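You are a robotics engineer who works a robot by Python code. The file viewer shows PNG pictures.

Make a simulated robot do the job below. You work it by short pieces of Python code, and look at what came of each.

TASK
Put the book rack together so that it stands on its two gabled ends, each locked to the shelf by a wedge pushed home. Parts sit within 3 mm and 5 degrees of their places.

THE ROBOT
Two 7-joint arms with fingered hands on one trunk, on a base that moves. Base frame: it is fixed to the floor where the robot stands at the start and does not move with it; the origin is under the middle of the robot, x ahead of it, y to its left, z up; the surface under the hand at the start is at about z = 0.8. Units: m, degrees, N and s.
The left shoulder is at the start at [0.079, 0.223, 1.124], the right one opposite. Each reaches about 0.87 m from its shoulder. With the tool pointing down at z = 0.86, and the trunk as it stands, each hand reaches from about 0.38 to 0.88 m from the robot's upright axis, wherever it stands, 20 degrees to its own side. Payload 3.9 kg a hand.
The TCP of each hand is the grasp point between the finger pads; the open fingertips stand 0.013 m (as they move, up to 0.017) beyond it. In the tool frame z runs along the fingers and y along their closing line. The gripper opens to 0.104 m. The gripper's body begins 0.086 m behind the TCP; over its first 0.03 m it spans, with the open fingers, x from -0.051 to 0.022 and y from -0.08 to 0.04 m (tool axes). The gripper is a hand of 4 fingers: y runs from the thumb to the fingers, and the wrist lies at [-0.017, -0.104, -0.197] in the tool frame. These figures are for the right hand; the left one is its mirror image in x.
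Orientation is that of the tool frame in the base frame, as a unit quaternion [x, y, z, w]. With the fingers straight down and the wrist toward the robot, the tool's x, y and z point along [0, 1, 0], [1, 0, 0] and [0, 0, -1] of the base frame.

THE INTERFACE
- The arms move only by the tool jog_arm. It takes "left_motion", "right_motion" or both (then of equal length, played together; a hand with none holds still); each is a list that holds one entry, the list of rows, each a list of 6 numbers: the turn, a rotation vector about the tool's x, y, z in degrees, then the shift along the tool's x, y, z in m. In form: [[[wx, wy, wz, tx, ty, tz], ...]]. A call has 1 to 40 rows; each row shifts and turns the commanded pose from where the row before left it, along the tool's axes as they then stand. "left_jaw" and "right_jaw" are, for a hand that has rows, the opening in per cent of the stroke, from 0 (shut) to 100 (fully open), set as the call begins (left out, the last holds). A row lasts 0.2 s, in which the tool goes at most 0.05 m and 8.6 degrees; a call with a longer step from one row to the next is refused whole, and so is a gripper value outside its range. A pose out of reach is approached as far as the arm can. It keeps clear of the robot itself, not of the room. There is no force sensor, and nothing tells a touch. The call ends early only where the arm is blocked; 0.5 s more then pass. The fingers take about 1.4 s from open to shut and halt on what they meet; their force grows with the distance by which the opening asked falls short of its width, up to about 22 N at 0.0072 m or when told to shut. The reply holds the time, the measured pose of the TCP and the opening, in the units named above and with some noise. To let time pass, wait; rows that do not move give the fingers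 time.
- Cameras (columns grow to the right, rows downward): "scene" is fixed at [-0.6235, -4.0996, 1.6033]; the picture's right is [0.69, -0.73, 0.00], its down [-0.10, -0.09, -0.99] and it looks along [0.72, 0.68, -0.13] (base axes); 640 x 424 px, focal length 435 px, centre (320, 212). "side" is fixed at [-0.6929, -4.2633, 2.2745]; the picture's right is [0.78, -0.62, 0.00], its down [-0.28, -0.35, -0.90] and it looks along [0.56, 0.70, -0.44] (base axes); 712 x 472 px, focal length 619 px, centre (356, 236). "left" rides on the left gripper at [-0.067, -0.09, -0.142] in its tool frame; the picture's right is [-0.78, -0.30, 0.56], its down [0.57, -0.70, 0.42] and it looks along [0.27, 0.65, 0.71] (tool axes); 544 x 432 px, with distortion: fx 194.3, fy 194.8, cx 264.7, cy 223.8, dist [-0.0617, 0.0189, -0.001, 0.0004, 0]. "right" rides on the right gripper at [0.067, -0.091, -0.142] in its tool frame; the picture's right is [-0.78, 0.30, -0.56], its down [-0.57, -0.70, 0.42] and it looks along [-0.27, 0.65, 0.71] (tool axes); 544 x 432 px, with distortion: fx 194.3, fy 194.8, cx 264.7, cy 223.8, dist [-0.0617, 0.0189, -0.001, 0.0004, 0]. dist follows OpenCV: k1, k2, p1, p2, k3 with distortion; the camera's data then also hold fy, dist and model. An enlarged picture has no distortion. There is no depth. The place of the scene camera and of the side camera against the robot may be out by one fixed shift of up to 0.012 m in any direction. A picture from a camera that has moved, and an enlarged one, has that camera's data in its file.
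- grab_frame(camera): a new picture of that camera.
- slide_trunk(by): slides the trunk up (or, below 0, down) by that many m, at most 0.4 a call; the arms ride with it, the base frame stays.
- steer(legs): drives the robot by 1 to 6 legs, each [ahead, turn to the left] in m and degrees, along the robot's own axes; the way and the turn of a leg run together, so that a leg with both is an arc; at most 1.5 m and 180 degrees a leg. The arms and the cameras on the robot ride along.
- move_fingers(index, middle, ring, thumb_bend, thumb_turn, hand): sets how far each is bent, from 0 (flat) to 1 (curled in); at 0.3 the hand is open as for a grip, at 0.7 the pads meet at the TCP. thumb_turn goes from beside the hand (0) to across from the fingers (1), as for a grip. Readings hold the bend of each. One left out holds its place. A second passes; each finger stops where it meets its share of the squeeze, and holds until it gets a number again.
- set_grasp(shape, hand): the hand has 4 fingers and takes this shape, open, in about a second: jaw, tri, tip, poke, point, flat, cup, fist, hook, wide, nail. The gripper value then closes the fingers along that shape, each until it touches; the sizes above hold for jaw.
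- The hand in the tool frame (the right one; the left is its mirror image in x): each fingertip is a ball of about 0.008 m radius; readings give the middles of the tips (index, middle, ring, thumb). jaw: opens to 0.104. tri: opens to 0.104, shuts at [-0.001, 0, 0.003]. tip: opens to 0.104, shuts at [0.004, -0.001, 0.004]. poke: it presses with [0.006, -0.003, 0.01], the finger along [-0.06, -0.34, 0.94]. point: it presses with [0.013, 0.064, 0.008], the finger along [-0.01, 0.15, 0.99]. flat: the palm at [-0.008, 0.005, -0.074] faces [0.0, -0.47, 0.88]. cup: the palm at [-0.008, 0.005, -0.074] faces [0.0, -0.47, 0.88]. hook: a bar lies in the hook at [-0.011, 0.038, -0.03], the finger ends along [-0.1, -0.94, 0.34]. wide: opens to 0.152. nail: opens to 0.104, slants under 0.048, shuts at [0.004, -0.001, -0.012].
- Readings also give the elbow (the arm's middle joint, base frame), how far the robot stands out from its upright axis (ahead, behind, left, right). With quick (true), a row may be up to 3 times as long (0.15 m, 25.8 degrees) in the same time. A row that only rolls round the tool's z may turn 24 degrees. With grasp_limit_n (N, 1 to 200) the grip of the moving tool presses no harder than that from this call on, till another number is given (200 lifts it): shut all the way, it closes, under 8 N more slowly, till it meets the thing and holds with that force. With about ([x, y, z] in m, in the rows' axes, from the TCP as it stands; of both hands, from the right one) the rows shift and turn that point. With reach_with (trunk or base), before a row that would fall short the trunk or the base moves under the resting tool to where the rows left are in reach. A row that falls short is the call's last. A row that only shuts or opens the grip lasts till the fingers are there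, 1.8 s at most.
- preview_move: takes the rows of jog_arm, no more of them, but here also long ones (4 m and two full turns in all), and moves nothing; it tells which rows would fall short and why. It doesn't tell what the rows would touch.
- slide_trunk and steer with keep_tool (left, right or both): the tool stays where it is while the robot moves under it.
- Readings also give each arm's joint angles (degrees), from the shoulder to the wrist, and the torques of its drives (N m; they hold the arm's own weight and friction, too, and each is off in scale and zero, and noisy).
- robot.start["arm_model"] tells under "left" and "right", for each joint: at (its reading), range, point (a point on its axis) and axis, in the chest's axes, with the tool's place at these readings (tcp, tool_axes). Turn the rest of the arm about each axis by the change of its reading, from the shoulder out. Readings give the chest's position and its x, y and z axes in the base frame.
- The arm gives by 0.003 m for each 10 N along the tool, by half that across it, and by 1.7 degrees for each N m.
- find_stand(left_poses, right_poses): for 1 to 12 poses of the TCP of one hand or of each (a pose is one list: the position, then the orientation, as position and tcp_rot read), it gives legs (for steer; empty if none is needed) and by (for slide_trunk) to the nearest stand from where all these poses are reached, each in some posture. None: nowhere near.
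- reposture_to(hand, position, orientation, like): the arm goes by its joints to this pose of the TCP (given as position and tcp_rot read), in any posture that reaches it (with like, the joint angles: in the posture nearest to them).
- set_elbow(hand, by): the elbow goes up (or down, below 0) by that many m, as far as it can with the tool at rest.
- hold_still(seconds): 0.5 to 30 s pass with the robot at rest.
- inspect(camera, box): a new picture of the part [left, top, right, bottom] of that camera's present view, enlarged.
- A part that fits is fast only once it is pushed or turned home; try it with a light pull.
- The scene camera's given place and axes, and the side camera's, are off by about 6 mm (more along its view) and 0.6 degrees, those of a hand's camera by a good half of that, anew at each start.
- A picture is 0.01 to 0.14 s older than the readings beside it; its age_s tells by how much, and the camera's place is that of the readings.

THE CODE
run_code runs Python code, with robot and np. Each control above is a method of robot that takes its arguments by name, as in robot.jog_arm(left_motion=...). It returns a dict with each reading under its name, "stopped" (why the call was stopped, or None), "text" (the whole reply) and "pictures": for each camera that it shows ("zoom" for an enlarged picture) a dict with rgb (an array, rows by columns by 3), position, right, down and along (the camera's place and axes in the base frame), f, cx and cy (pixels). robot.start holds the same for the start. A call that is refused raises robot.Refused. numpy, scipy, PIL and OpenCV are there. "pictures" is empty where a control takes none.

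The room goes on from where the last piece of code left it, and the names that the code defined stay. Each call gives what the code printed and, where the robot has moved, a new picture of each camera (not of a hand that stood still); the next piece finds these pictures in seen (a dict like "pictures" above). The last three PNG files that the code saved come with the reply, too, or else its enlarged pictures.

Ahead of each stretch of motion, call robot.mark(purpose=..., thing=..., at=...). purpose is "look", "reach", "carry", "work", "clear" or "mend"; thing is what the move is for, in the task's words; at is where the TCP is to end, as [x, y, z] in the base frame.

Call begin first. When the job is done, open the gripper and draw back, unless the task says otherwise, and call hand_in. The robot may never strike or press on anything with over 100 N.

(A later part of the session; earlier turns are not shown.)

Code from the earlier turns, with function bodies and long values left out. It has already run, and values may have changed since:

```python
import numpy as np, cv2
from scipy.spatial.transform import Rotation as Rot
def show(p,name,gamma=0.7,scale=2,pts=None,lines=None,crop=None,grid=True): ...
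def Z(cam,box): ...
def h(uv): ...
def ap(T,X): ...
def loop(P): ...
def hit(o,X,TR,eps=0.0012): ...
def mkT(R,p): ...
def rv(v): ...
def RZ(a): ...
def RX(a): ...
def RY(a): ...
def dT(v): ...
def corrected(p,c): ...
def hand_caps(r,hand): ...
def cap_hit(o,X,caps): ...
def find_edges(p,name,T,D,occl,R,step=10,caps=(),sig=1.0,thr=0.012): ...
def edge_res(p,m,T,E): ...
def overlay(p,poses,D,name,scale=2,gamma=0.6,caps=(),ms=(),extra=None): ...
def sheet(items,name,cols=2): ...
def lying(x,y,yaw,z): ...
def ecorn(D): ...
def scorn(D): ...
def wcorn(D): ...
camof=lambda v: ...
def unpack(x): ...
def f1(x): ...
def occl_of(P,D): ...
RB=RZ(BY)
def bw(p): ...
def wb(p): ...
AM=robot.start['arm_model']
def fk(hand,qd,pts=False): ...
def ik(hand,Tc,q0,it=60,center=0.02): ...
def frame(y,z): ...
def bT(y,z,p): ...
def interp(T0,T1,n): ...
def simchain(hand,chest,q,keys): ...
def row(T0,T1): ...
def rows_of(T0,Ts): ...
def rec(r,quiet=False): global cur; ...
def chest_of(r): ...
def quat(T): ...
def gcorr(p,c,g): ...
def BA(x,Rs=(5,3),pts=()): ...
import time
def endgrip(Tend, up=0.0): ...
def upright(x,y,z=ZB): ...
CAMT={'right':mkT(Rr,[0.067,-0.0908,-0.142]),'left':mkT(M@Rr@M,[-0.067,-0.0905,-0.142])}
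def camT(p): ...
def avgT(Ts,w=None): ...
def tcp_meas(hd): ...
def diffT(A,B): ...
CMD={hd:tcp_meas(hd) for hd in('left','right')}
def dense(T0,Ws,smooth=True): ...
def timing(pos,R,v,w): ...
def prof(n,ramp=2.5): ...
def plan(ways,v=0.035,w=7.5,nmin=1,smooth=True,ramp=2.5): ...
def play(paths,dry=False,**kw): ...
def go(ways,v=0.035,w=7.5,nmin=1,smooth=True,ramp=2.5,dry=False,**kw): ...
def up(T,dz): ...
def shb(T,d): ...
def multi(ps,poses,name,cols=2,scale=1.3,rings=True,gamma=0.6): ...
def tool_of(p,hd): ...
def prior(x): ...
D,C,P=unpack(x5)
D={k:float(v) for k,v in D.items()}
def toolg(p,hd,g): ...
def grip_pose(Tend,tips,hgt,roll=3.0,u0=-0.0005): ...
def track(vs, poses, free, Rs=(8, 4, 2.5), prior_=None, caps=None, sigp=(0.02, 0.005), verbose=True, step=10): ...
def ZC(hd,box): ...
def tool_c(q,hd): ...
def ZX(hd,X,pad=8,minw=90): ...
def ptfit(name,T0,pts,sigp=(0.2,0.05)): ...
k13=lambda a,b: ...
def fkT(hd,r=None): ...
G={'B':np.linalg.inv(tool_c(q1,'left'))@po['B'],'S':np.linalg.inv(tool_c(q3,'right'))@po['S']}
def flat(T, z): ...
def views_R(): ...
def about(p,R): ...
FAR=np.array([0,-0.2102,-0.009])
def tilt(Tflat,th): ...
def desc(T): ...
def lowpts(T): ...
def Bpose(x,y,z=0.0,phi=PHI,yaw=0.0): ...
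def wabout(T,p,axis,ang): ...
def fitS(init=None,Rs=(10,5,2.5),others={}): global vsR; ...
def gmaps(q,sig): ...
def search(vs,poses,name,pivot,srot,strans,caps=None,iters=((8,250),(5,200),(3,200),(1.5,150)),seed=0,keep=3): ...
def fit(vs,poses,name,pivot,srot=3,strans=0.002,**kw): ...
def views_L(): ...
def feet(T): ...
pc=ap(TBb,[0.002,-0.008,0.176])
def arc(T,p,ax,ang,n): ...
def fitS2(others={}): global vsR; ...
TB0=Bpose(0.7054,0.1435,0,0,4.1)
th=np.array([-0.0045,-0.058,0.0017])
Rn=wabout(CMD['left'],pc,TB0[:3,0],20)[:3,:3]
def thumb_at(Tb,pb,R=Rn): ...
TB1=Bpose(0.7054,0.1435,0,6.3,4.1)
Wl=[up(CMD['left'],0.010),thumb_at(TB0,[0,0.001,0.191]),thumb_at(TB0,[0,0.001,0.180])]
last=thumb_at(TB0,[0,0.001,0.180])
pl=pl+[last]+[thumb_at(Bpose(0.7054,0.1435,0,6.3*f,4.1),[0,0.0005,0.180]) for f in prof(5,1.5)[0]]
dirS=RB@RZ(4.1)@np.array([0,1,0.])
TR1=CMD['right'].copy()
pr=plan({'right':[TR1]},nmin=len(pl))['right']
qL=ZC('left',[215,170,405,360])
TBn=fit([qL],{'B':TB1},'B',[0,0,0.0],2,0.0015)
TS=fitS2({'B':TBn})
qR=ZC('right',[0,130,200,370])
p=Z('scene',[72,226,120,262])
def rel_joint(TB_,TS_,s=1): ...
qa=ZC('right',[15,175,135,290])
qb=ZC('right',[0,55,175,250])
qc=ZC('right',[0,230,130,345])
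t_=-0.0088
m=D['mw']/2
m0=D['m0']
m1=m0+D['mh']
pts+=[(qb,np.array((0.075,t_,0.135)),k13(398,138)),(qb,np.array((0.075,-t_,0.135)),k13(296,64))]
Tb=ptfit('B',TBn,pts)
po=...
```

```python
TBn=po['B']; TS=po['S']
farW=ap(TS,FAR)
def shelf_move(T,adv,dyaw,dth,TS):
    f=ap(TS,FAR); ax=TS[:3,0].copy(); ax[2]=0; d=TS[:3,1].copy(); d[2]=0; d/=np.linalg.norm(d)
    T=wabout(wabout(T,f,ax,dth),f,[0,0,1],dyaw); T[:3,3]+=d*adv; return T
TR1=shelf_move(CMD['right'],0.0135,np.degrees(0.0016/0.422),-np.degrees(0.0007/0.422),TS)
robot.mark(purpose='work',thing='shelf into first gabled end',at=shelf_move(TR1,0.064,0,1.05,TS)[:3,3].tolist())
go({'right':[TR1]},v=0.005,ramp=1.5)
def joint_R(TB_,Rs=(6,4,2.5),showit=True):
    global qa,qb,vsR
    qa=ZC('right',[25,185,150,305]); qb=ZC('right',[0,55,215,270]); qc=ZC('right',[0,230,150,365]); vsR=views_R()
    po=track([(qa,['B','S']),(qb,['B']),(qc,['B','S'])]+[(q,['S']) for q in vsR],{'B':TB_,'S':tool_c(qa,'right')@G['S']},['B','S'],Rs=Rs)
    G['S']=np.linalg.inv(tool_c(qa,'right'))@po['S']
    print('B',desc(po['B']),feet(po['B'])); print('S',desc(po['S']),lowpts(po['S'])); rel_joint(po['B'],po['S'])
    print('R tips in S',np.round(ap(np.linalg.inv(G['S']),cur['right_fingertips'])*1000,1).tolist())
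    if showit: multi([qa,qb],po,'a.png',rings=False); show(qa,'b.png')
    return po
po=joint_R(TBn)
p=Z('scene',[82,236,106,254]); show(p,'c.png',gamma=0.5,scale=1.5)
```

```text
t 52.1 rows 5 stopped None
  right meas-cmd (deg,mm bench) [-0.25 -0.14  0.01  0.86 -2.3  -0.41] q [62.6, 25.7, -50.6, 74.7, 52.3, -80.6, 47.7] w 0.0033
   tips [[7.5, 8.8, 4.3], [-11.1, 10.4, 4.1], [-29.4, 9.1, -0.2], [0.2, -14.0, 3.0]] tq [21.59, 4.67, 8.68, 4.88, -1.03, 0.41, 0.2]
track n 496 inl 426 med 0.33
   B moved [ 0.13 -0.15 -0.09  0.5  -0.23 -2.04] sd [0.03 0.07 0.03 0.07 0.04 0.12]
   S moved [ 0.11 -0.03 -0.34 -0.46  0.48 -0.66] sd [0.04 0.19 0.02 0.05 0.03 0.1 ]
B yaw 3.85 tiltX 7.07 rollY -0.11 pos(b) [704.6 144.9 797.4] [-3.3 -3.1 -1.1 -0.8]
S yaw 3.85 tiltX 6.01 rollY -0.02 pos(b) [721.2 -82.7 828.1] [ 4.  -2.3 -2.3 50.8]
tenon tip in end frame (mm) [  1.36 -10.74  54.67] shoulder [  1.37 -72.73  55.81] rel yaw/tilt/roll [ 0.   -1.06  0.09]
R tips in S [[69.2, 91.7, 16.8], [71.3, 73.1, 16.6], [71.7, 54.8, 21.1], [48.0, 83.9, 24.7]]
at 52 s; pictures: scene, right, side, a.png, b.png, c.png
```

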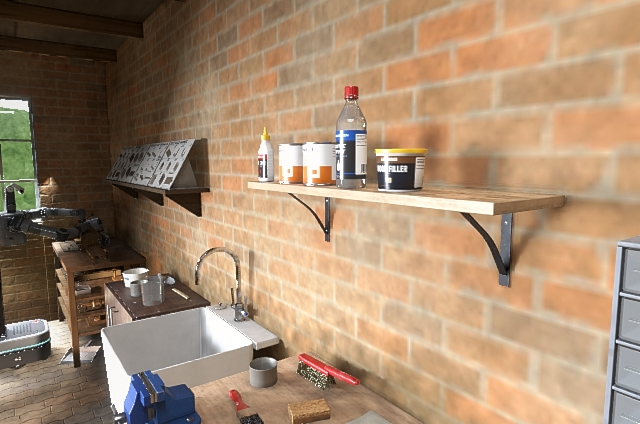

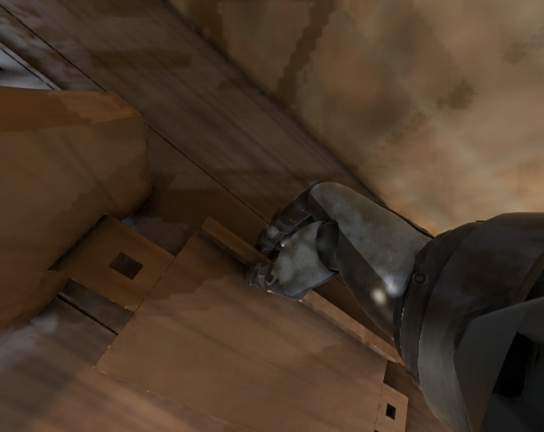

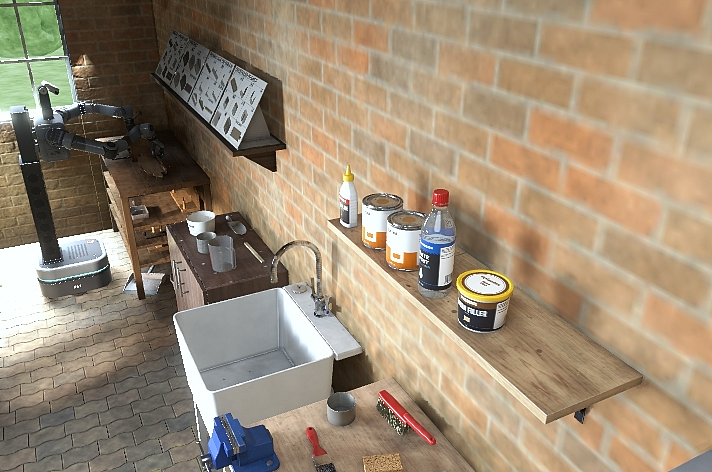

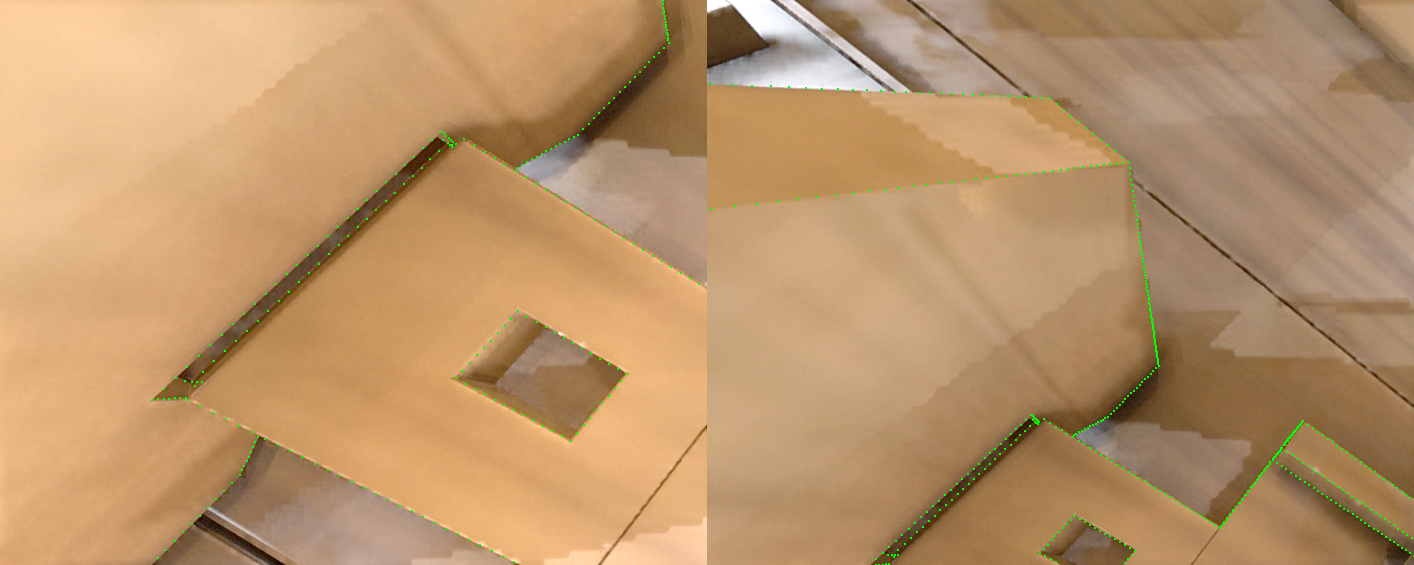

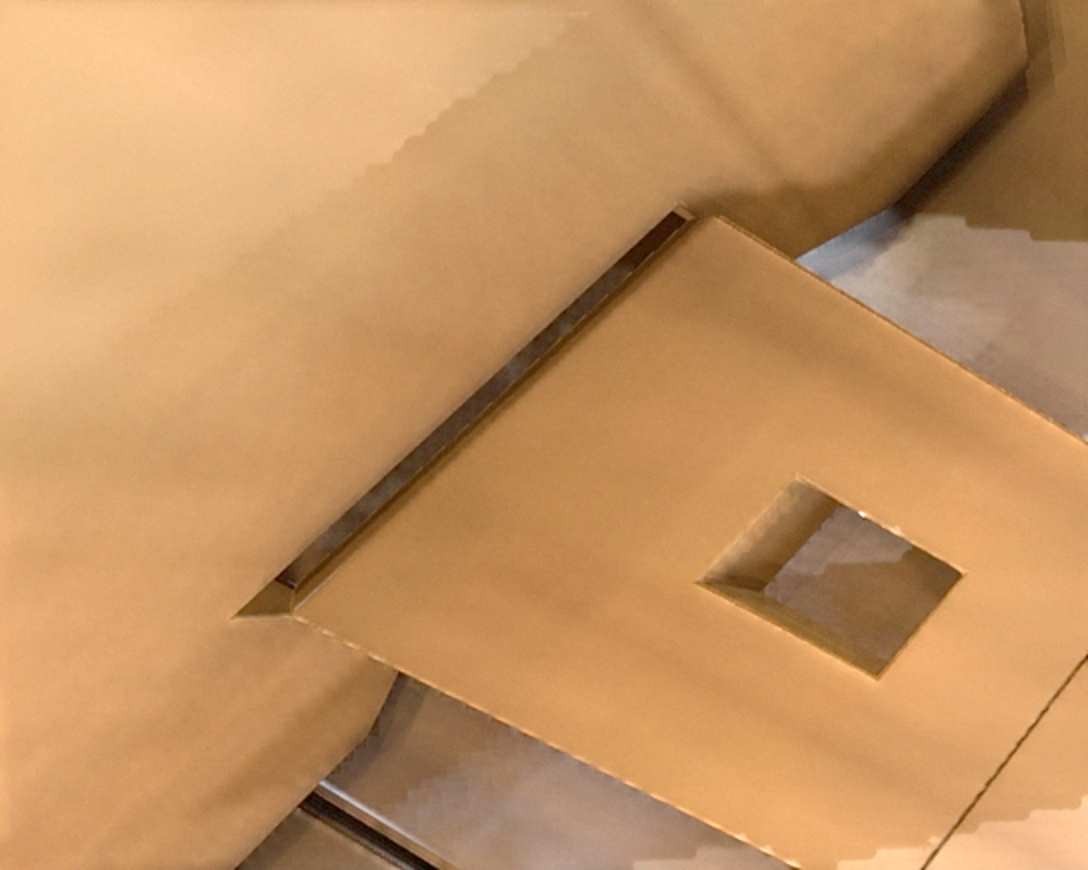

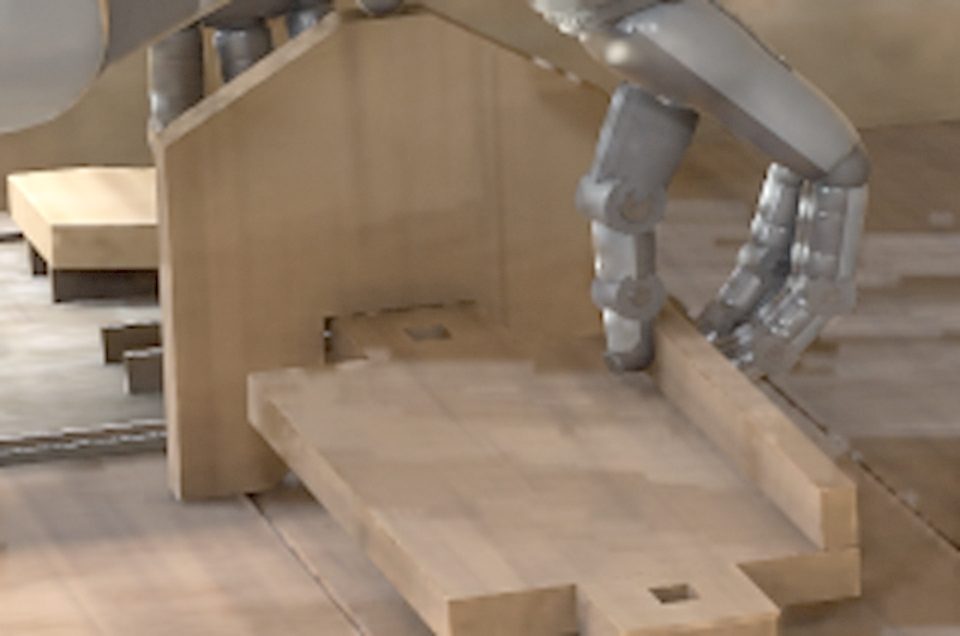

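```python
TBn=po['B']; TS=po['S']; TRs=CMD['right'].copy(); TSs=TS.copy()
def th_of(d): return np.degrees(np.arcsin(44.65/(422.2-d)))
def ins(d): return shelf_move(TRs,(d+1.9)/1000,np.degrees(0.0014/0.422),th_of(max(d,0))-th_of(0)-0.03,TSs)
play({'right':[ins(d) for d in (-1.4,0,2,5,9,14,19,22)]})
po=joint_R(TBn)
print(diffT(CMD['left'],tcp_meas('left')),cur['left_fingertips'])
```

```text
t 54.0 rows 8 stopped None
  right meas-cmd (deg,mm bench) [-0.25 -0.1  -0.11  0.13 -2.01 -0.21] q [63.8, 22.9, -51.3, 73.1, 51.6, -80.7, 49.3] w 0.0037
   tips [[7.5, 8.8, 4.3], [-11.1, 10.4, 4.1], [-30.2, 8.5, 1.0], [0.2, -14.0, 3.0]] tq [21.02, 3.67, 8.62, 4.05, -0.97, 0.48, 0.22]
track n 447 inl 375 med 0.32
   B moved [-0.11  0.06 -0.02 -0.21 -0.76  0.94] sd [0.02 0.06 0.03 0.11 0.03 0.14]
   S moved [ 0.23 -0.76  0.2   0.5  -0.07  0.47] sd [0.05 0.19 0.02 0.05 0.03 0.13]
B yaw 3.82 tiltX 6.96 rollY -0.05 pos(b) [704.4 144.1 798.3] [-2.4 -2.3 -0.2 -0.1]
S yaw 4.14 tiltX 6.58 rollY -0.69 pos(b) [719.  -58.9 830.3] [ 3.8 -2.6 -2.  55.1]
tenon tip in end frame (mm) [-0.06 13.86 55.03] shoulder [  0.28 -48.14  55.44] rel yaw/tilt/roll [ 0.31 -0.38 -0.6 ]
R tips in S [[69.3, 91.6, 15.0], [71.2, 73.0, 14.9], [70.7, 53.9, 18.5], [48.1, 83.9, 23.3]]
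[-0.1339 -0.1028  0.1207  0.6348 -0.5737  1.9774] [[-0.0131, 0.0698, -0.0024], [0.011, 0.069, 0.0026], [0.0386, 0.0922, -0.0176], [-0.005, -0.0582, 0.002]]
at 54 s; pictures: scene, right, side, a.png, b.png
```

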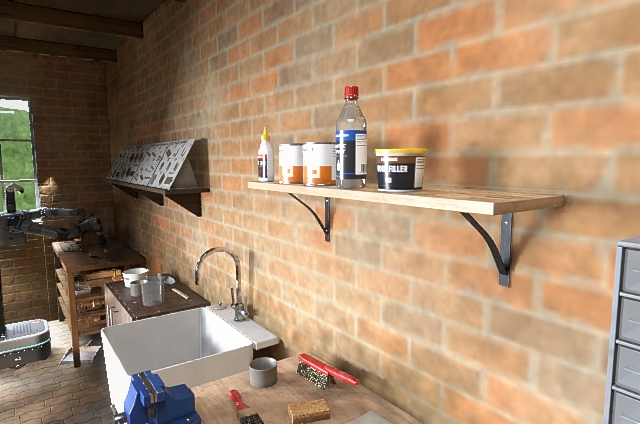

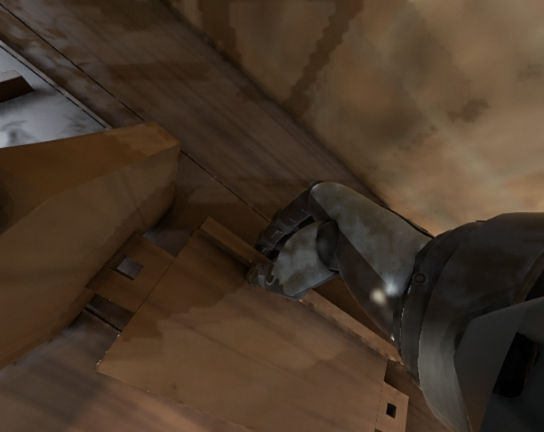

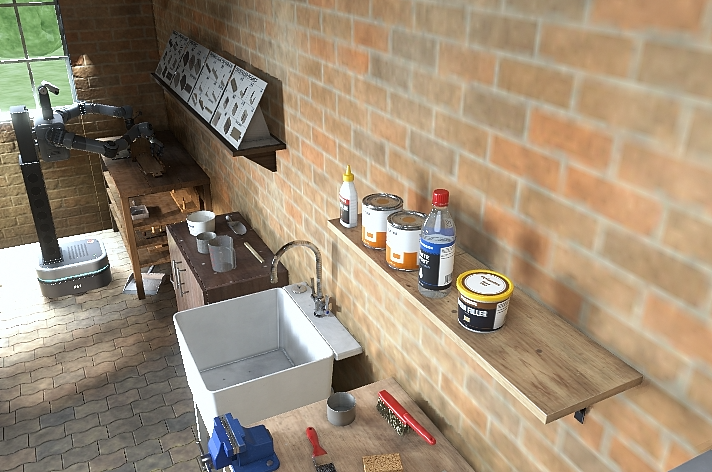

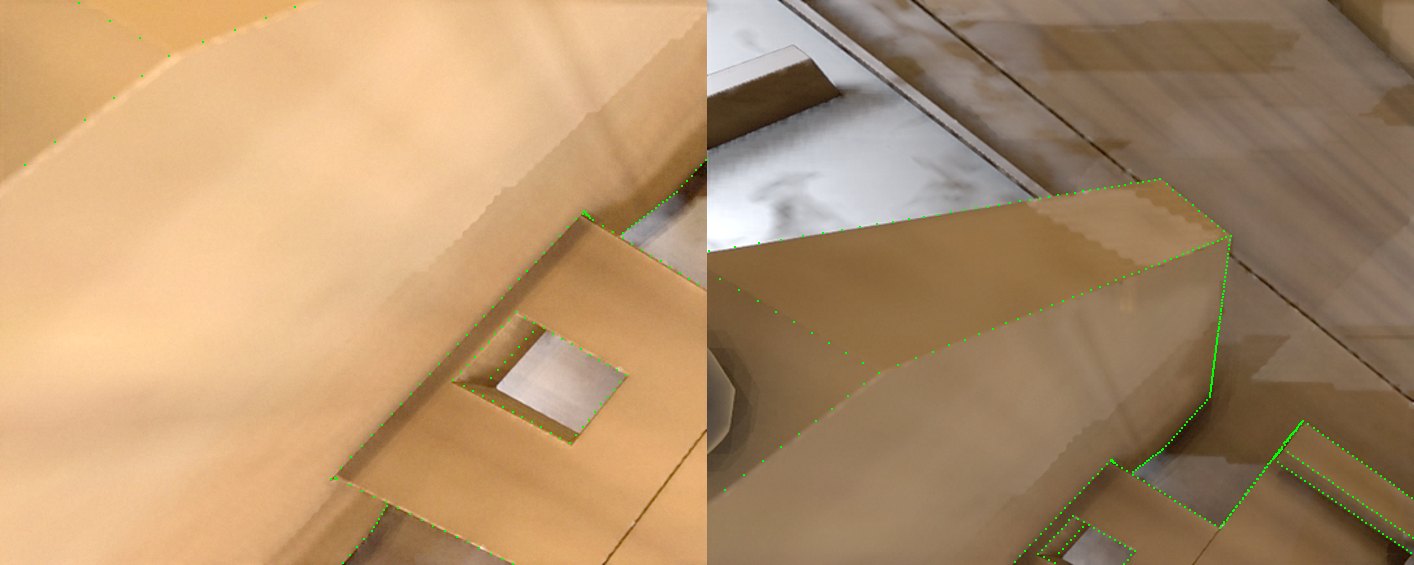

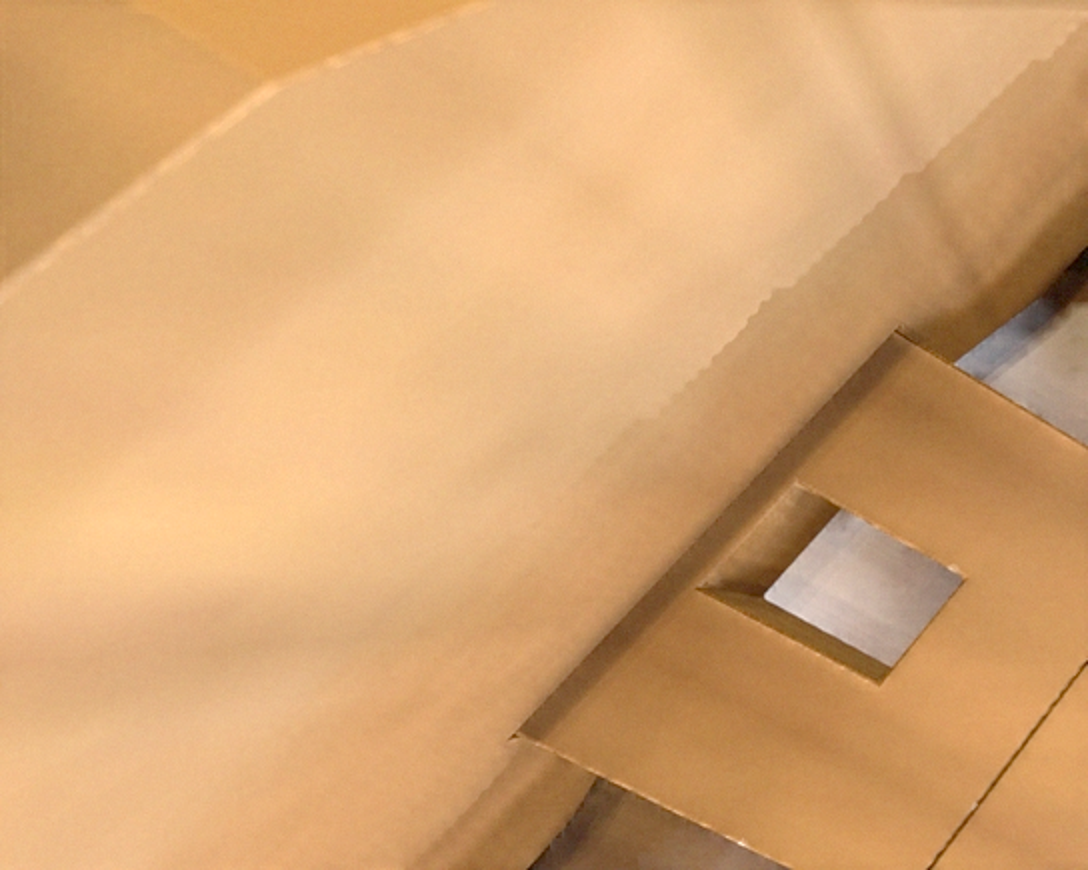

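```python
TBn=po['B']; Bi=np.linalg.inv(TBn)
for d in (22,40,62):
    T=ins(d); print(d,'R cam in B',np.round(ap(Bi@T,CAMT['right'][:3,3])*1000,1),'wrist',np.round(ap(Bi@T,[-0.017,-0.104,-0.197])*1000))
TLn=tcp_meas('left')
print('L thumb',np.round(ap(Bi@TLn,cur['left_fingertips'][3])*1000),'base',np.round(ap(Bi@TLn,[-0.005,-0.031,-0.092])*1000),'cam',np.round(ap(Bi@TLn,CAMT['left'][:3,3])*1000),'wrist',np.round(ap(Bi@TLn,[0.017,-0.104,-0.197])*1000))
p=Z('side',[118,120,168,158]); show(p,'b.png',gamma=0.6)
q=ZC('left',[230,260,544,432]); show(q,'a.png',pts=[ap(CMD['right'],CAMT['right'][:3,3])])
```

```text
22 R cam in B [ 16.6 -43.6 239.9] wrist [  22. -127.  297.]
40 R cam in B [ 16.6 -26.8 239.6] wrist [  22. -110.  297.]
62 R cam in B [ 16.6  -6.3 239.6] wrist [ 22. -90. 296.]
L thumb [  2.   2. 184.] base [ -8.  95. 212.] cam [ 48. 111. 292.] wrist [-41. 141. 329.]
at 54 s; pictures: b.png, a.png
```

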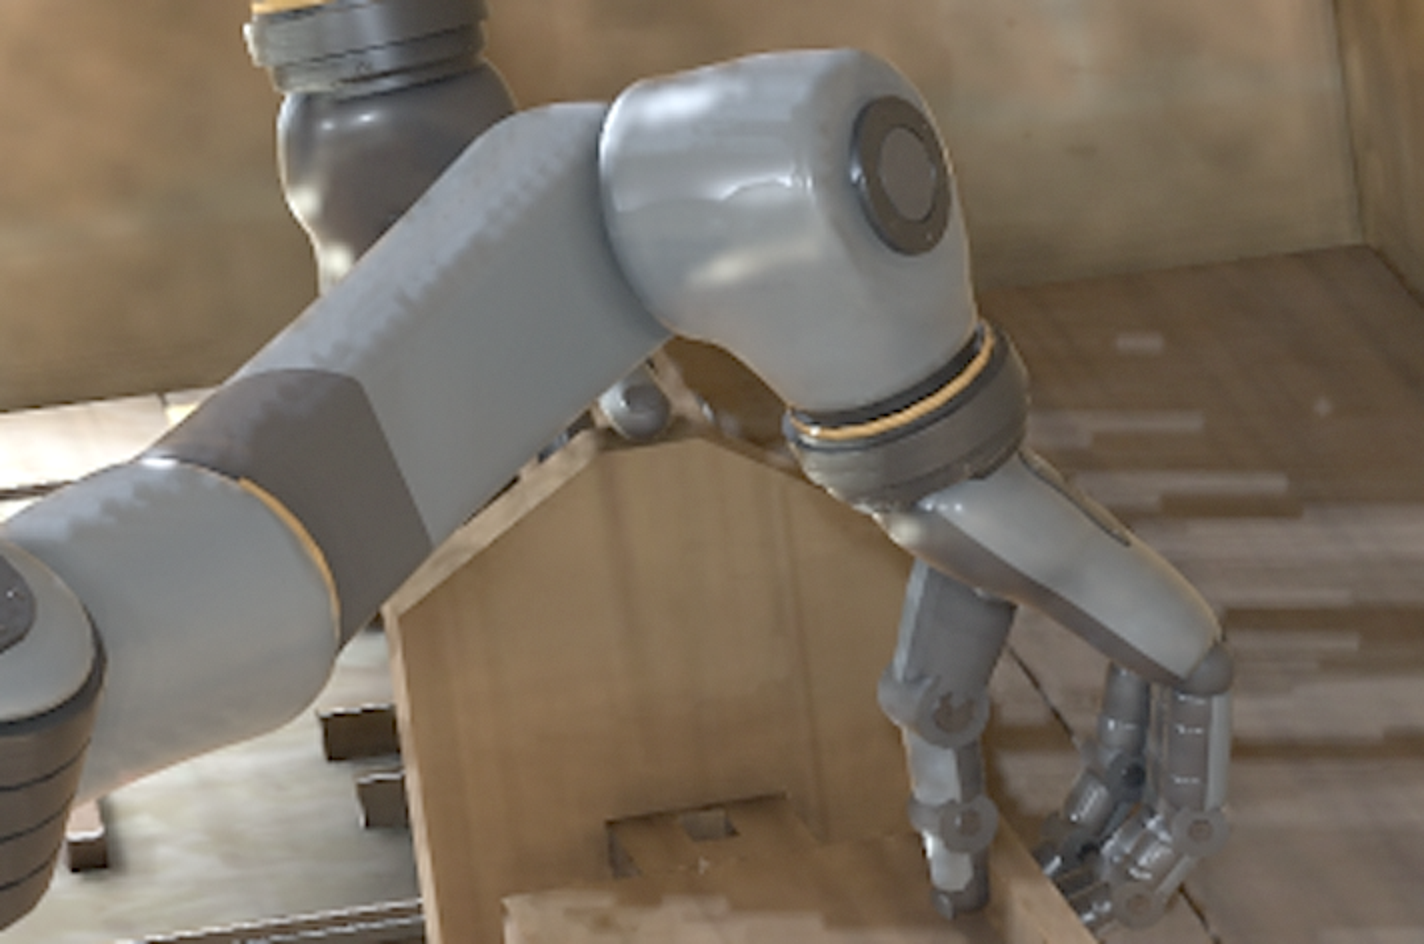

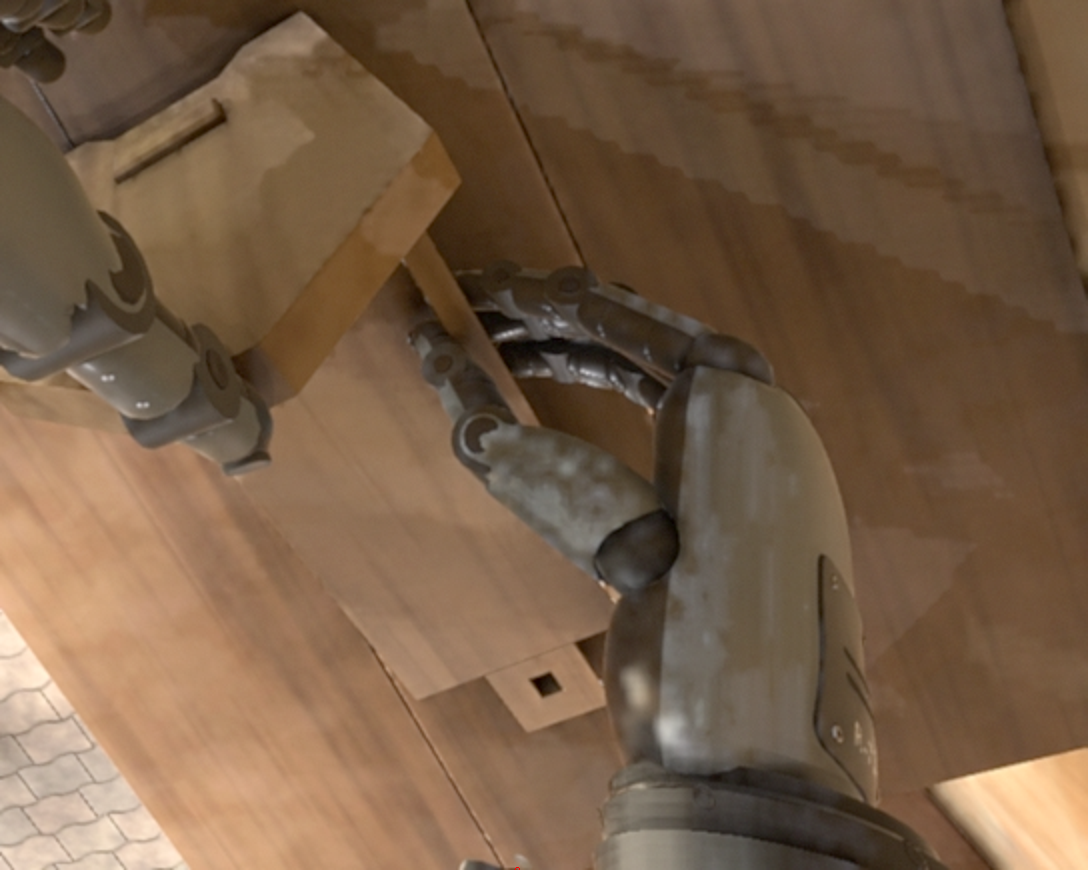

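```python
play({'right':[ins(d) for d in (25,31,38,45,52,57,61,63)]})
qL=ZC('left',[215,170,405,360]); qL2=ZC('left',[240,195,330,267]); qL3=ZC('left',[330,260,440,410])
po=track([(qL,['B','S']),(qL2,['B','S']),(qL3,['S'])],{'B':TBn,'S':tcp_meas('right')@G['S']},['B','S'],Rs=(10,6,4,2.5))
print('B',desc(po['B']),feet(po['B'])); print('S',desc(po['S']),lowpts(po['S'])); rel_joint(po['B'],po['S'])
print(diffT(CMD['left'],tcp_meas('left')),cur['left_fingertips'])
multi([qL,qL2,qL3,ZC('right',[60,150,290,380])],po,'a.png',rings=False)
p=Z('scene',[72,226,120,262]); show(p,'c.png',gamma=0.5)
```

```text
t 56.0 rows 8 stopped None
  right meas-cmd (deg,mm bench) [-0.36 -0.11 -0.15  1.2  -3.93 -0.28] q [66.8, 18.4, -53.4, 68.8, 51.8, -79.4, 51.6] w 0.0036
   tips [[8.3, 10.4, 4.0], [-11.1, 10.4, 4.1], [-30.2, 8.5, 1.0], [0.2, -14.0, 3.0]] tq [20.48, 2.42, 8.68, 5.77, -0.8, 0.5, 0.3]
track n 322 inl 289 med 0.24
   B moved [-0.22 -0.08  0.53  0.93  1.37  4.95] sd [0.06 0.07 0.05 0.07 0.12 0.39]
   S moved [-0.01  1.12  0.51  1.51 -0.34  1.83] sd [0.04 0.12 0.02 0.07 0.06 0.14]
B yaw 4.35 tiltX 6.74 rollY -0.19 pos(b) [705.3 144.9 803.3] [2.5 3.  4.6 5.1]
S yaw 4.59 tiltX 7.12 rollY 0.31 pos(b) [718.9 -20.5 834.8] [ 8.1  0.5  0.2 61.6]
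tenon tip in end frame (mm) [ 0.28 50.93 52.13] shoulder [  0.53 -11.07  51.72] rel yaw/tilt/roll [0.24 0.38 0.52]
[-0.138  -0.099   0.1189  0.7091 -0.7706  2.0848] [[-0.0131, 0.0698, -0.0024], [0.011, 0.069, 0.0026], [0.0386, 0.0922, -0.0176], [-0.005, -0.0582, 0.002]]
at 56 s; pictures: scene, right, side, a.png, c.png
```

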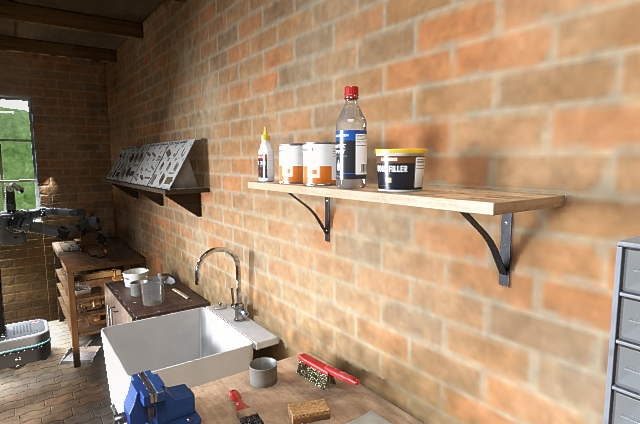

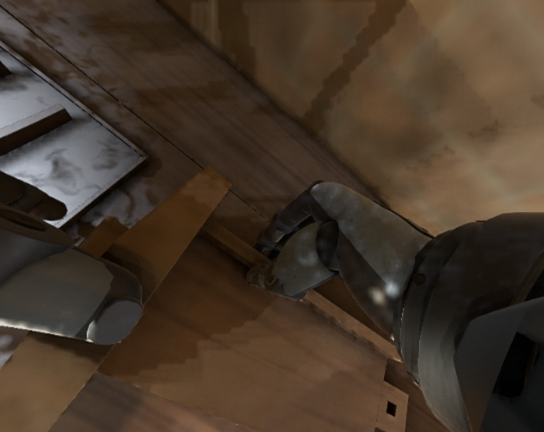

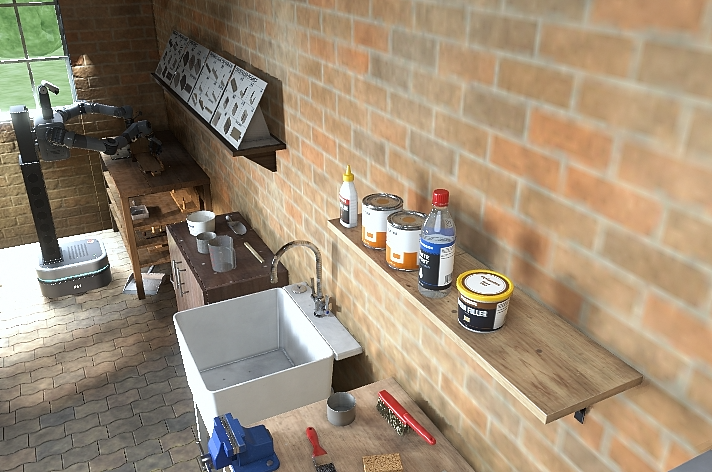

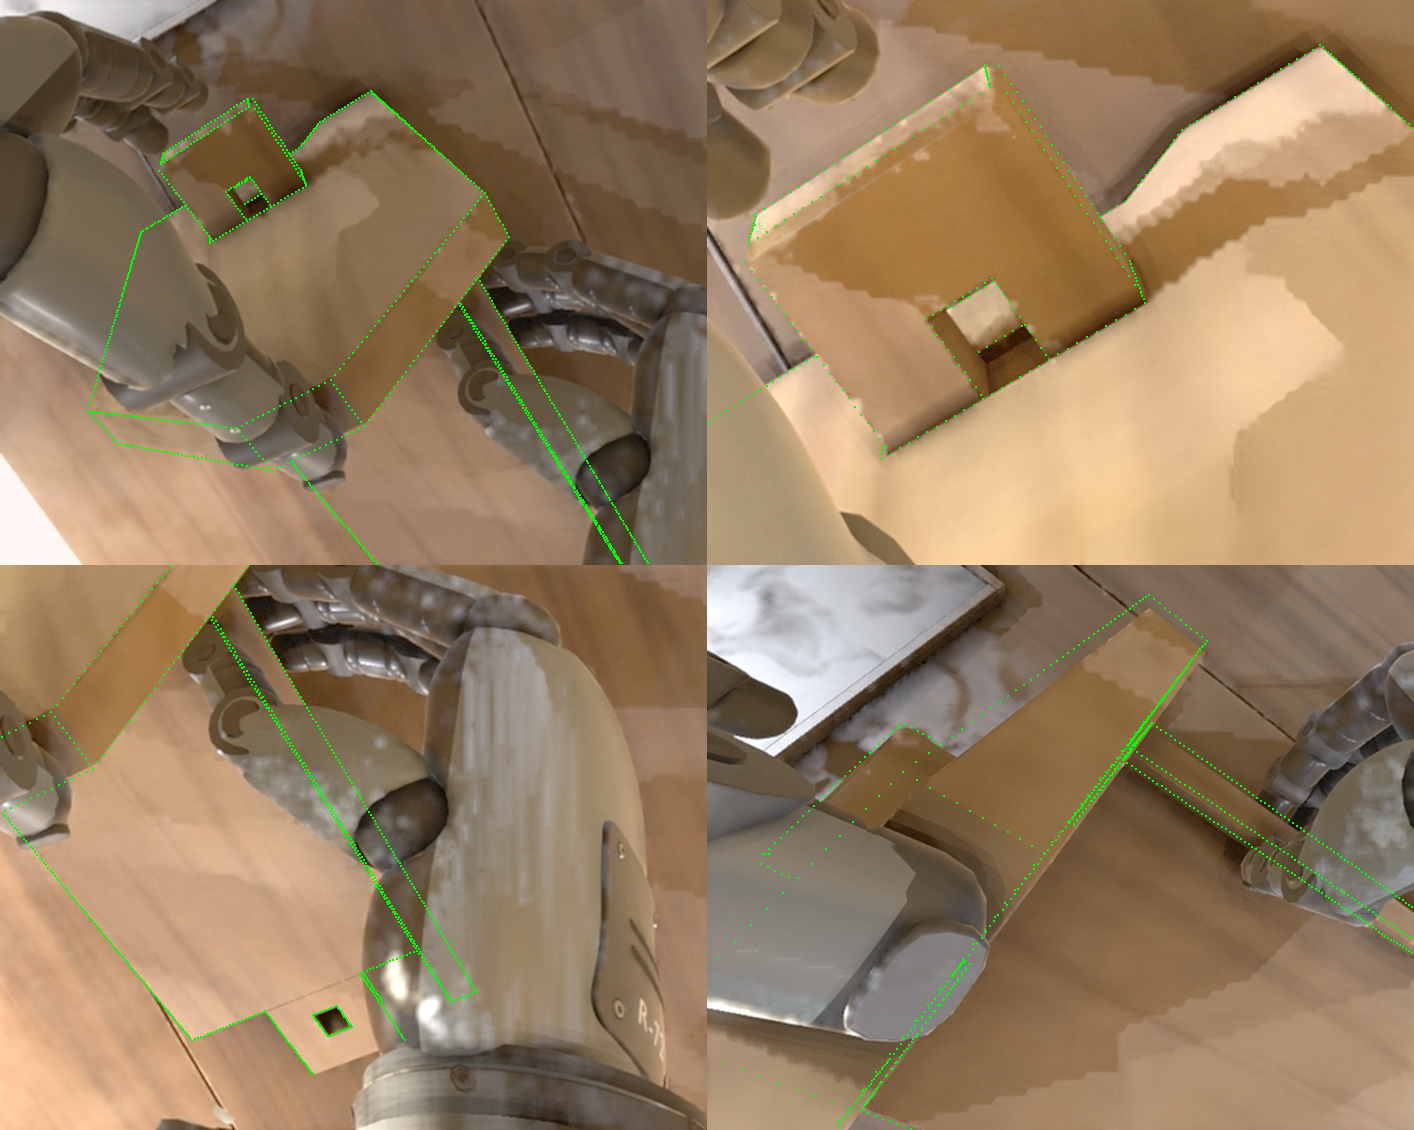

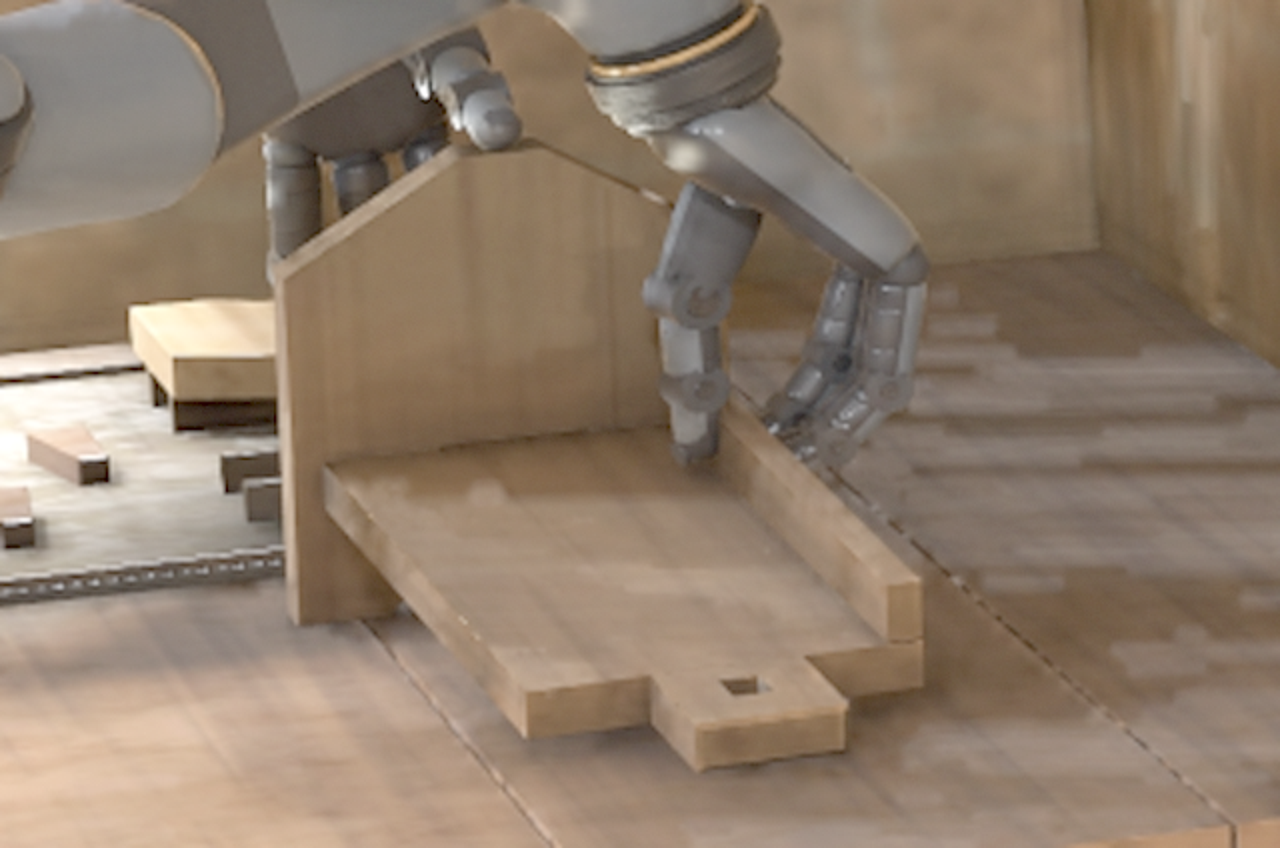

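```python
show(ZC('right',[165,190,255,262]),'a.png')
TBn=po['B'].copy(); TS=po['S'].copy()
CH=mkT(RZ(-10.95),[0.1105,-0.0003,1.1218]); CHi=np.linalg.inv(CH)
def hand_model(hd,gap=0.02):
    s=1 if hd=='right' else -1; g=gap/2+0.008; Cc=[]
    for i,(xm,xt) in enumerate([(0.012,0.008),(-0.01,-0.011),(-0.032,-0.032)]):
        gg=g if i<2 else 0.06
        pts=[(xm,0.028,-0.074),((xm+xt)/2,0.032+0.5*gg,-0.031),(xt,0.018+0.8*gg,-0.01),(xt,gg,0.004)]
        Cc+=[(pts[0],pts[1],0.011),(pts[1],pts[2],0.0105),(pts[2],pts[3],0.009),((xm,0.022,-0.08),(xm*0.8-0.003,-0.05,-0.122),0.016)]
    pts=[(0.012,-0.028,-0.09),(0.006,-0.03-0.3*g,-0.052),(0.002,-0.015-0.7*g,-0.019),(0,-g-0.001,0.003)]
    Cc+=[(pts[0],pts[1],0.016),(pts[1],pts[2],0.0125),(pts[2],pts[3],0.011)]
    Cc+=[((-0.017,-0.06,-0.137),(-0.017,-0.075,-0.157),0.04),((-0.017,-0.095,-0.185),(-0.017,-0.104,-0.197),0.055),((0.0,-0.08,-0.16),(0.072,-0.098,-0.15),0.012),((0.07,-0.097,-0.149),(0.071,-0.1,-0.152),0.019)]
    M=np.array([s,1,1]); return [(np.array(a)*M,np.array(b)*M,r_) for a,b,r_ in Cc]
def spheres(caps,T=np.eye(4),n=5):
    X=np.concatenate([a+(b-a)*np.linspace(0,1,n)[:,None] for a,b,r_ in caps]); return ap(T,X),np.repeat([c[2] for c in caps],n)
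def clear(A,B):
    d=np.linalg.norm(A[0][:,None]-B[0][None],axis=2)-A[1][:,None]-B[1][None]; i,j=np.unravel_index(d.argmin(),d.shape); return round(float(d.min()),4),int(i//5),int(j//5)
def arm_sph(hd,q):
    T,J=fk(hd,q,True); return spheres([(J[1][0],J[3][0],0.055),(J[3][0],J[5][0],0.05)],CH,9)
# tool poses in the wedge frame
def giver(zg=0.020): return mkT(frame([1,0,0],[0,-1,0]),[0,0.0062,zg])
def taker(hd,side,beta=60,zr=0.060):
    y=np.array([0,-side,0.]); s=1 if hd=='left' else -1; best=None
    for sx in(1,-1):
        R=frame(y,[sx*np.sin(np.radians(beta)),0,-np.cos(np.radians(beta))])
        if (R.T@[0,0,-1])[0]*s>0: best=R
    return mkT(best,np.array([0,0,zr])-best@[s*0.001,0,0.0035])
print(P['W1'][:3,:3],np.linalg.det(P['W1'][:3,:3]))
for k in('W1','W2'):
    P[k][:3,1]*=-1
print(np.linalg.det(P['W1'][:3,:3]))
```

```text
[[ 0.98    0.      0.1991]
 [-0.1991  0.      0.98  ]
 [ 0.      1.      0.    ]] -1.0000000000000002
1.0000000000000002
at 56 s; pictures: a.png
```

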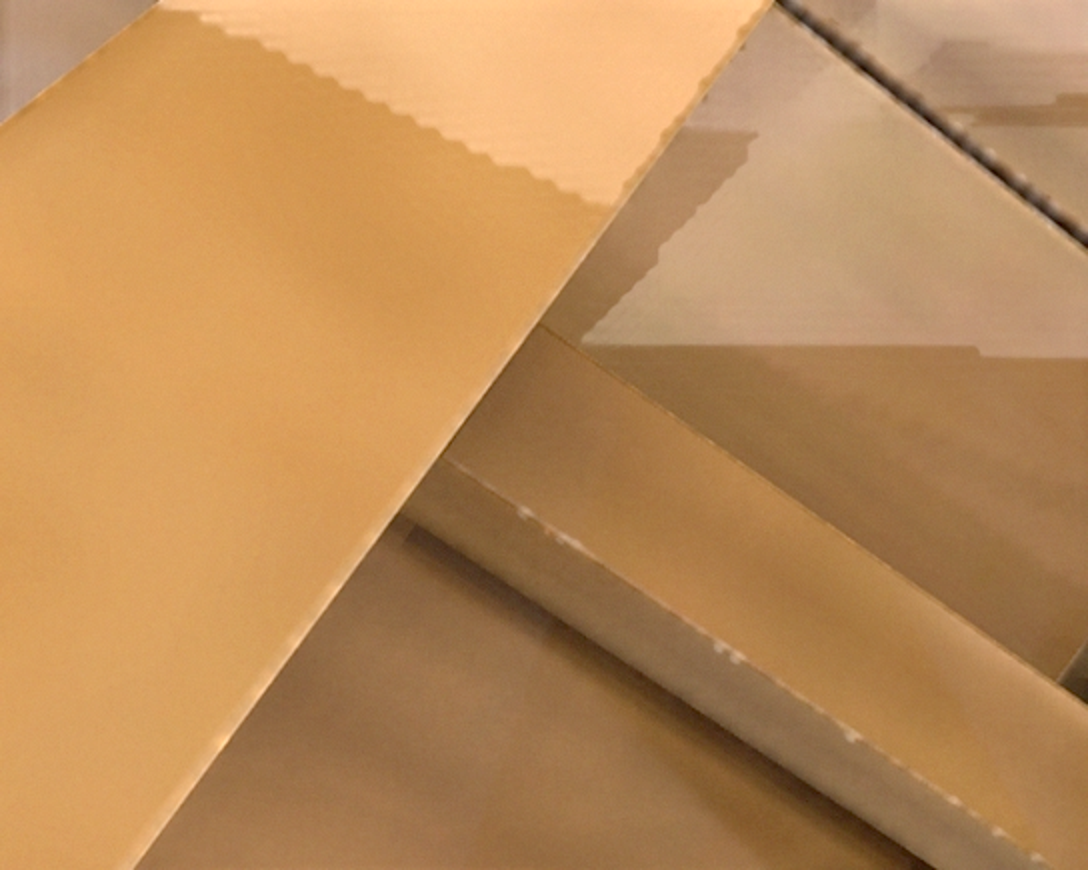

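```python
def giver(zg=0.020): return mkT(frame([1,0,0],[0,1,0]),[0,-0.0067,zg])
def taker(hd,side,beta=60,zr=0.060):
    y=np.array([0,side,0.]); s=1 if hd=='left' else -1
    for sx in(1,-1):
        R=frame(y,[sx*np.sin(np.radians(beta)),0,-np.cos(np.radians(beta))])
        if (R.T@[0,0,-1])[0]*s>0: best=R
    return mkT(best,np.array([0,0,zr])-best@[s*0.001,0,0.0035])
for gv,tk in(('right','left'),('left','right')):
    for side in(1,-1):
        for beta in(45,60): print(gv,tk,side,beta,[clear(spheres(hand_model(gv,0.012),giver()),spheres(hand_model(tk,g),taker(tk,side,beta))) for g in(0.012,0.03)],taker(tk,side,beta)[:3,2])
QN={'left':[35,50,-40,105,70,-60,50],'right':[35,50,-40,105,70,-60,50]}
def margin(hd,q):
    lim=np.array(AM[hd]['range']); m=np.minimum(q-lim[:,0],lim[:,1]-q); m[5]=min(m[5],-q[5]); return m.min()
def rdist(A,B): return np.degrees(Rot.from_matrix(A[:3,:3].T@B[:3,:3]).magnitude())
def ho_search(gv,tk,Tpick,Tins,n=500,seed=0):
    rng=np.random.default_rng(seed); out=[]
    cand=[]
    for side in(1,-1):
        Tk=taker(tk,side); Rs=Rot.random(20000,random_state=seed).as_matrix()
        c=np.degrees(Rot.from_matrix(Tpick[:3,:3].T@Rs@giver()[:3,:3]).magnitude())+np.degrees(Rot.from_matrix(Tins[:3,:3].T@Rs@Tk[:3,:3]).magnitude())
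        idx=np.argsort(c)[:3000]; print(side,'min total turn',c.min())
        cand+=[(side,Rs[i],c[i]) for i in rng.choice(idx,n//2,replace=False)]
    for side,R,c in cand:
        p=bw([rng.uniform(0.58,0.72),rng.uniform(0.1,0.35) if gv=='right' else rng.uniform(-0.2,0.2),rng.uniform(0.95,1.15)]); W=mkT(R,p)
        qg,eg,_=ik(gv,CHi@W@giver(),QN[gv],it=25)
        if eg>1e-3 or margin(gv,qg)<10: continue
        qt,et,_=ik(tk,CHi@W@taker(tk,side),QN[tk],it=25)
        if et>1e-3 or margin(tk,qt)<10: continue
        A=spheres(hand_model(gv,.012),W@giver()); B=spheres(hand_model(tk,.012),W@taker(tk,side)); a=arm_sph(gv,qg); b=arm_sph(tk,qt)
        cl=min(clear(a,b)[0],clear(a,B)[0],clear(A,b)[0]); low=min((S[0][:,2]-S[1]).min() for S in(A,B,a,b))
        if cl<0.03 or low<0.85: continue
        out.append((c-2*min(margin(gv,qg),margin(tk,qt),25),side,W,qg,qt,c,cl,low))
    out.sort(key=lambda a:a[0])
    for o in out[:6]:
        W=o[2]; print('side',o[1],'turn %.0f'%o[5],'p',wb(W[:3,3]),'head dir',wb(W[:3,2]),'giver z',wb(W[:3,1]),'qg',np.round(o[3]),'qt',np.round(o[4]),'cl',o[6],'low %.2f'%o[7])
    return out
def Wseat(TS_,s,depth=0.052,out=0.0):  # wedge pose in the hole; wedge x along the shelf axis
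    return TS_@mkT(RZ(90),[0,s*(0.150+0.018+0.0089+out),0.009-depth])
def ins_tool(W,hd):
    for side in(1,-1):
        for fl in(np.eye(4),mkT(RZ(180),[0,0,0])):
            T=W@fl@taker(hd,side)
            if wb(T[:3,1])[0]>0.5: return T
TinsL=ins_tool(Wseat(TS,1,0),'left'); print(RB.T@TinsL[:3,:3])
t0=time.time(); oRL=ho_search('right','left',P['W1']@giver(),TinsL); print(time.time()-t0)
```

```text
right left 1 45 [(0.0178, 2, 14), (0.0214, 2, 14)] [ 0.7071  0.     -0.7071]
right left 1 60 [(0.016, 2, 6), (0.0212, 2, 6)] [ 0.866  0.    -0.5  ]
right left -1 45 [(-0.0066, 0, 10), (-0.0066, 0, 10)] [-0.7071  0.     -0.7071]
right left -1 60 [(-0.0116, 0, 9), (-0.0116, 0, 9)] [-0.866  0.    -0.5  ]
left right 1 45 [(0.0102, 6, 6), (0.0163, 6, 6)] [-0.7071  0.     -0.7071]
left right 1 60 [(0.0098, 6, 6), (0.016, 6, 6)] [-0.866  0.    -0.5  ]
left right -1 45 [(0.0019, 12, 10), (0.0019, 12, 10)] [ 0.7071  0.     -0.7071]
left right -1 60 [(0.0013, 12, 10), (0.0013, 12, 10)] [ 0.866  0.    -0.5  ]
[[-0.053   0.9967  0.0612]
 [ 0.6011  0.0807 -0.7951]
 [-0.7974 -0.0054 -0.6034]]
1 min total turn 121.04345491387689
-1 min total turn 127.51242899315632
side -1 turn 131 p [0.5847 0.232  0.9997] head dir [-0.3938  0.2642  0.8804] giver z [-0.7495  0.4622 -0.4739] qg [ 60.  15. -38.  85. 101. -67.  27.] qt [  4.  47.  23. 114. 129. -77.  -1.] cl 0.1299 low 0.88
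side -1 turn 137 p [0.5832 0.2433 1.1075] head dir [0.086  0.5465 0.833 ] giver z [-0.7958  0.5408 -0.2725] qg [ 74.  15. -35.  81. 102. -75.  68.] qt [ 24.  42.  23.  95. 138. -90.  30.] cl 0.1299 low 0.90
side -1 turn 141 p [0.6268 0.2657 1.0636] head dir [-0.6052  0.0993  0.7899] giver z [-0.6372  0.5343 -0.5554] qg [ 69.  10. -33.  75. 103. -64.  11.] qt [ 14.  55.  24. 111. 127. -78.  -7.] cl 0.1299 low 0.93
side 1 turn 125 p [0.674  0.1928 0.9592] head dir [0.498  0.6004 0.6258] giver z [ 0.3717  0.5042 -0.7795] qg [ 58.   3. -57.  94.   4. -99. 126.] qt [ 18.  62.  -8. 125.  66. -72. 139.] cl 0.0433 low 0.92
side -1 turn 143 p [0.6853 0.1698 1.0862] head dir [-0.6974  0.3873  0.603 ] giver z [-0.3159  0.5891 -0.7438] qg [ 66.  28. -35.  94.  88. -59.  25.] qt [ 35.  42.  11.  95. 128. -85. -24.] cl 0.1299 low 0.92
side -1 turn 135 p [0.7191 0.1095 0.9729] head dir [-0.2246  0.4534  0.8625] giver z [-0.5462  0.6744 -0.4968] qg [ 57.  26. -32.  79.  96. -65.  31.] qt [ 49.  32.  -4.  61. 125. -95. -17.] cl 0.1299 low 0.94
32.76165556907654
at 56 s; pictures: none, as the robot has not moved
```

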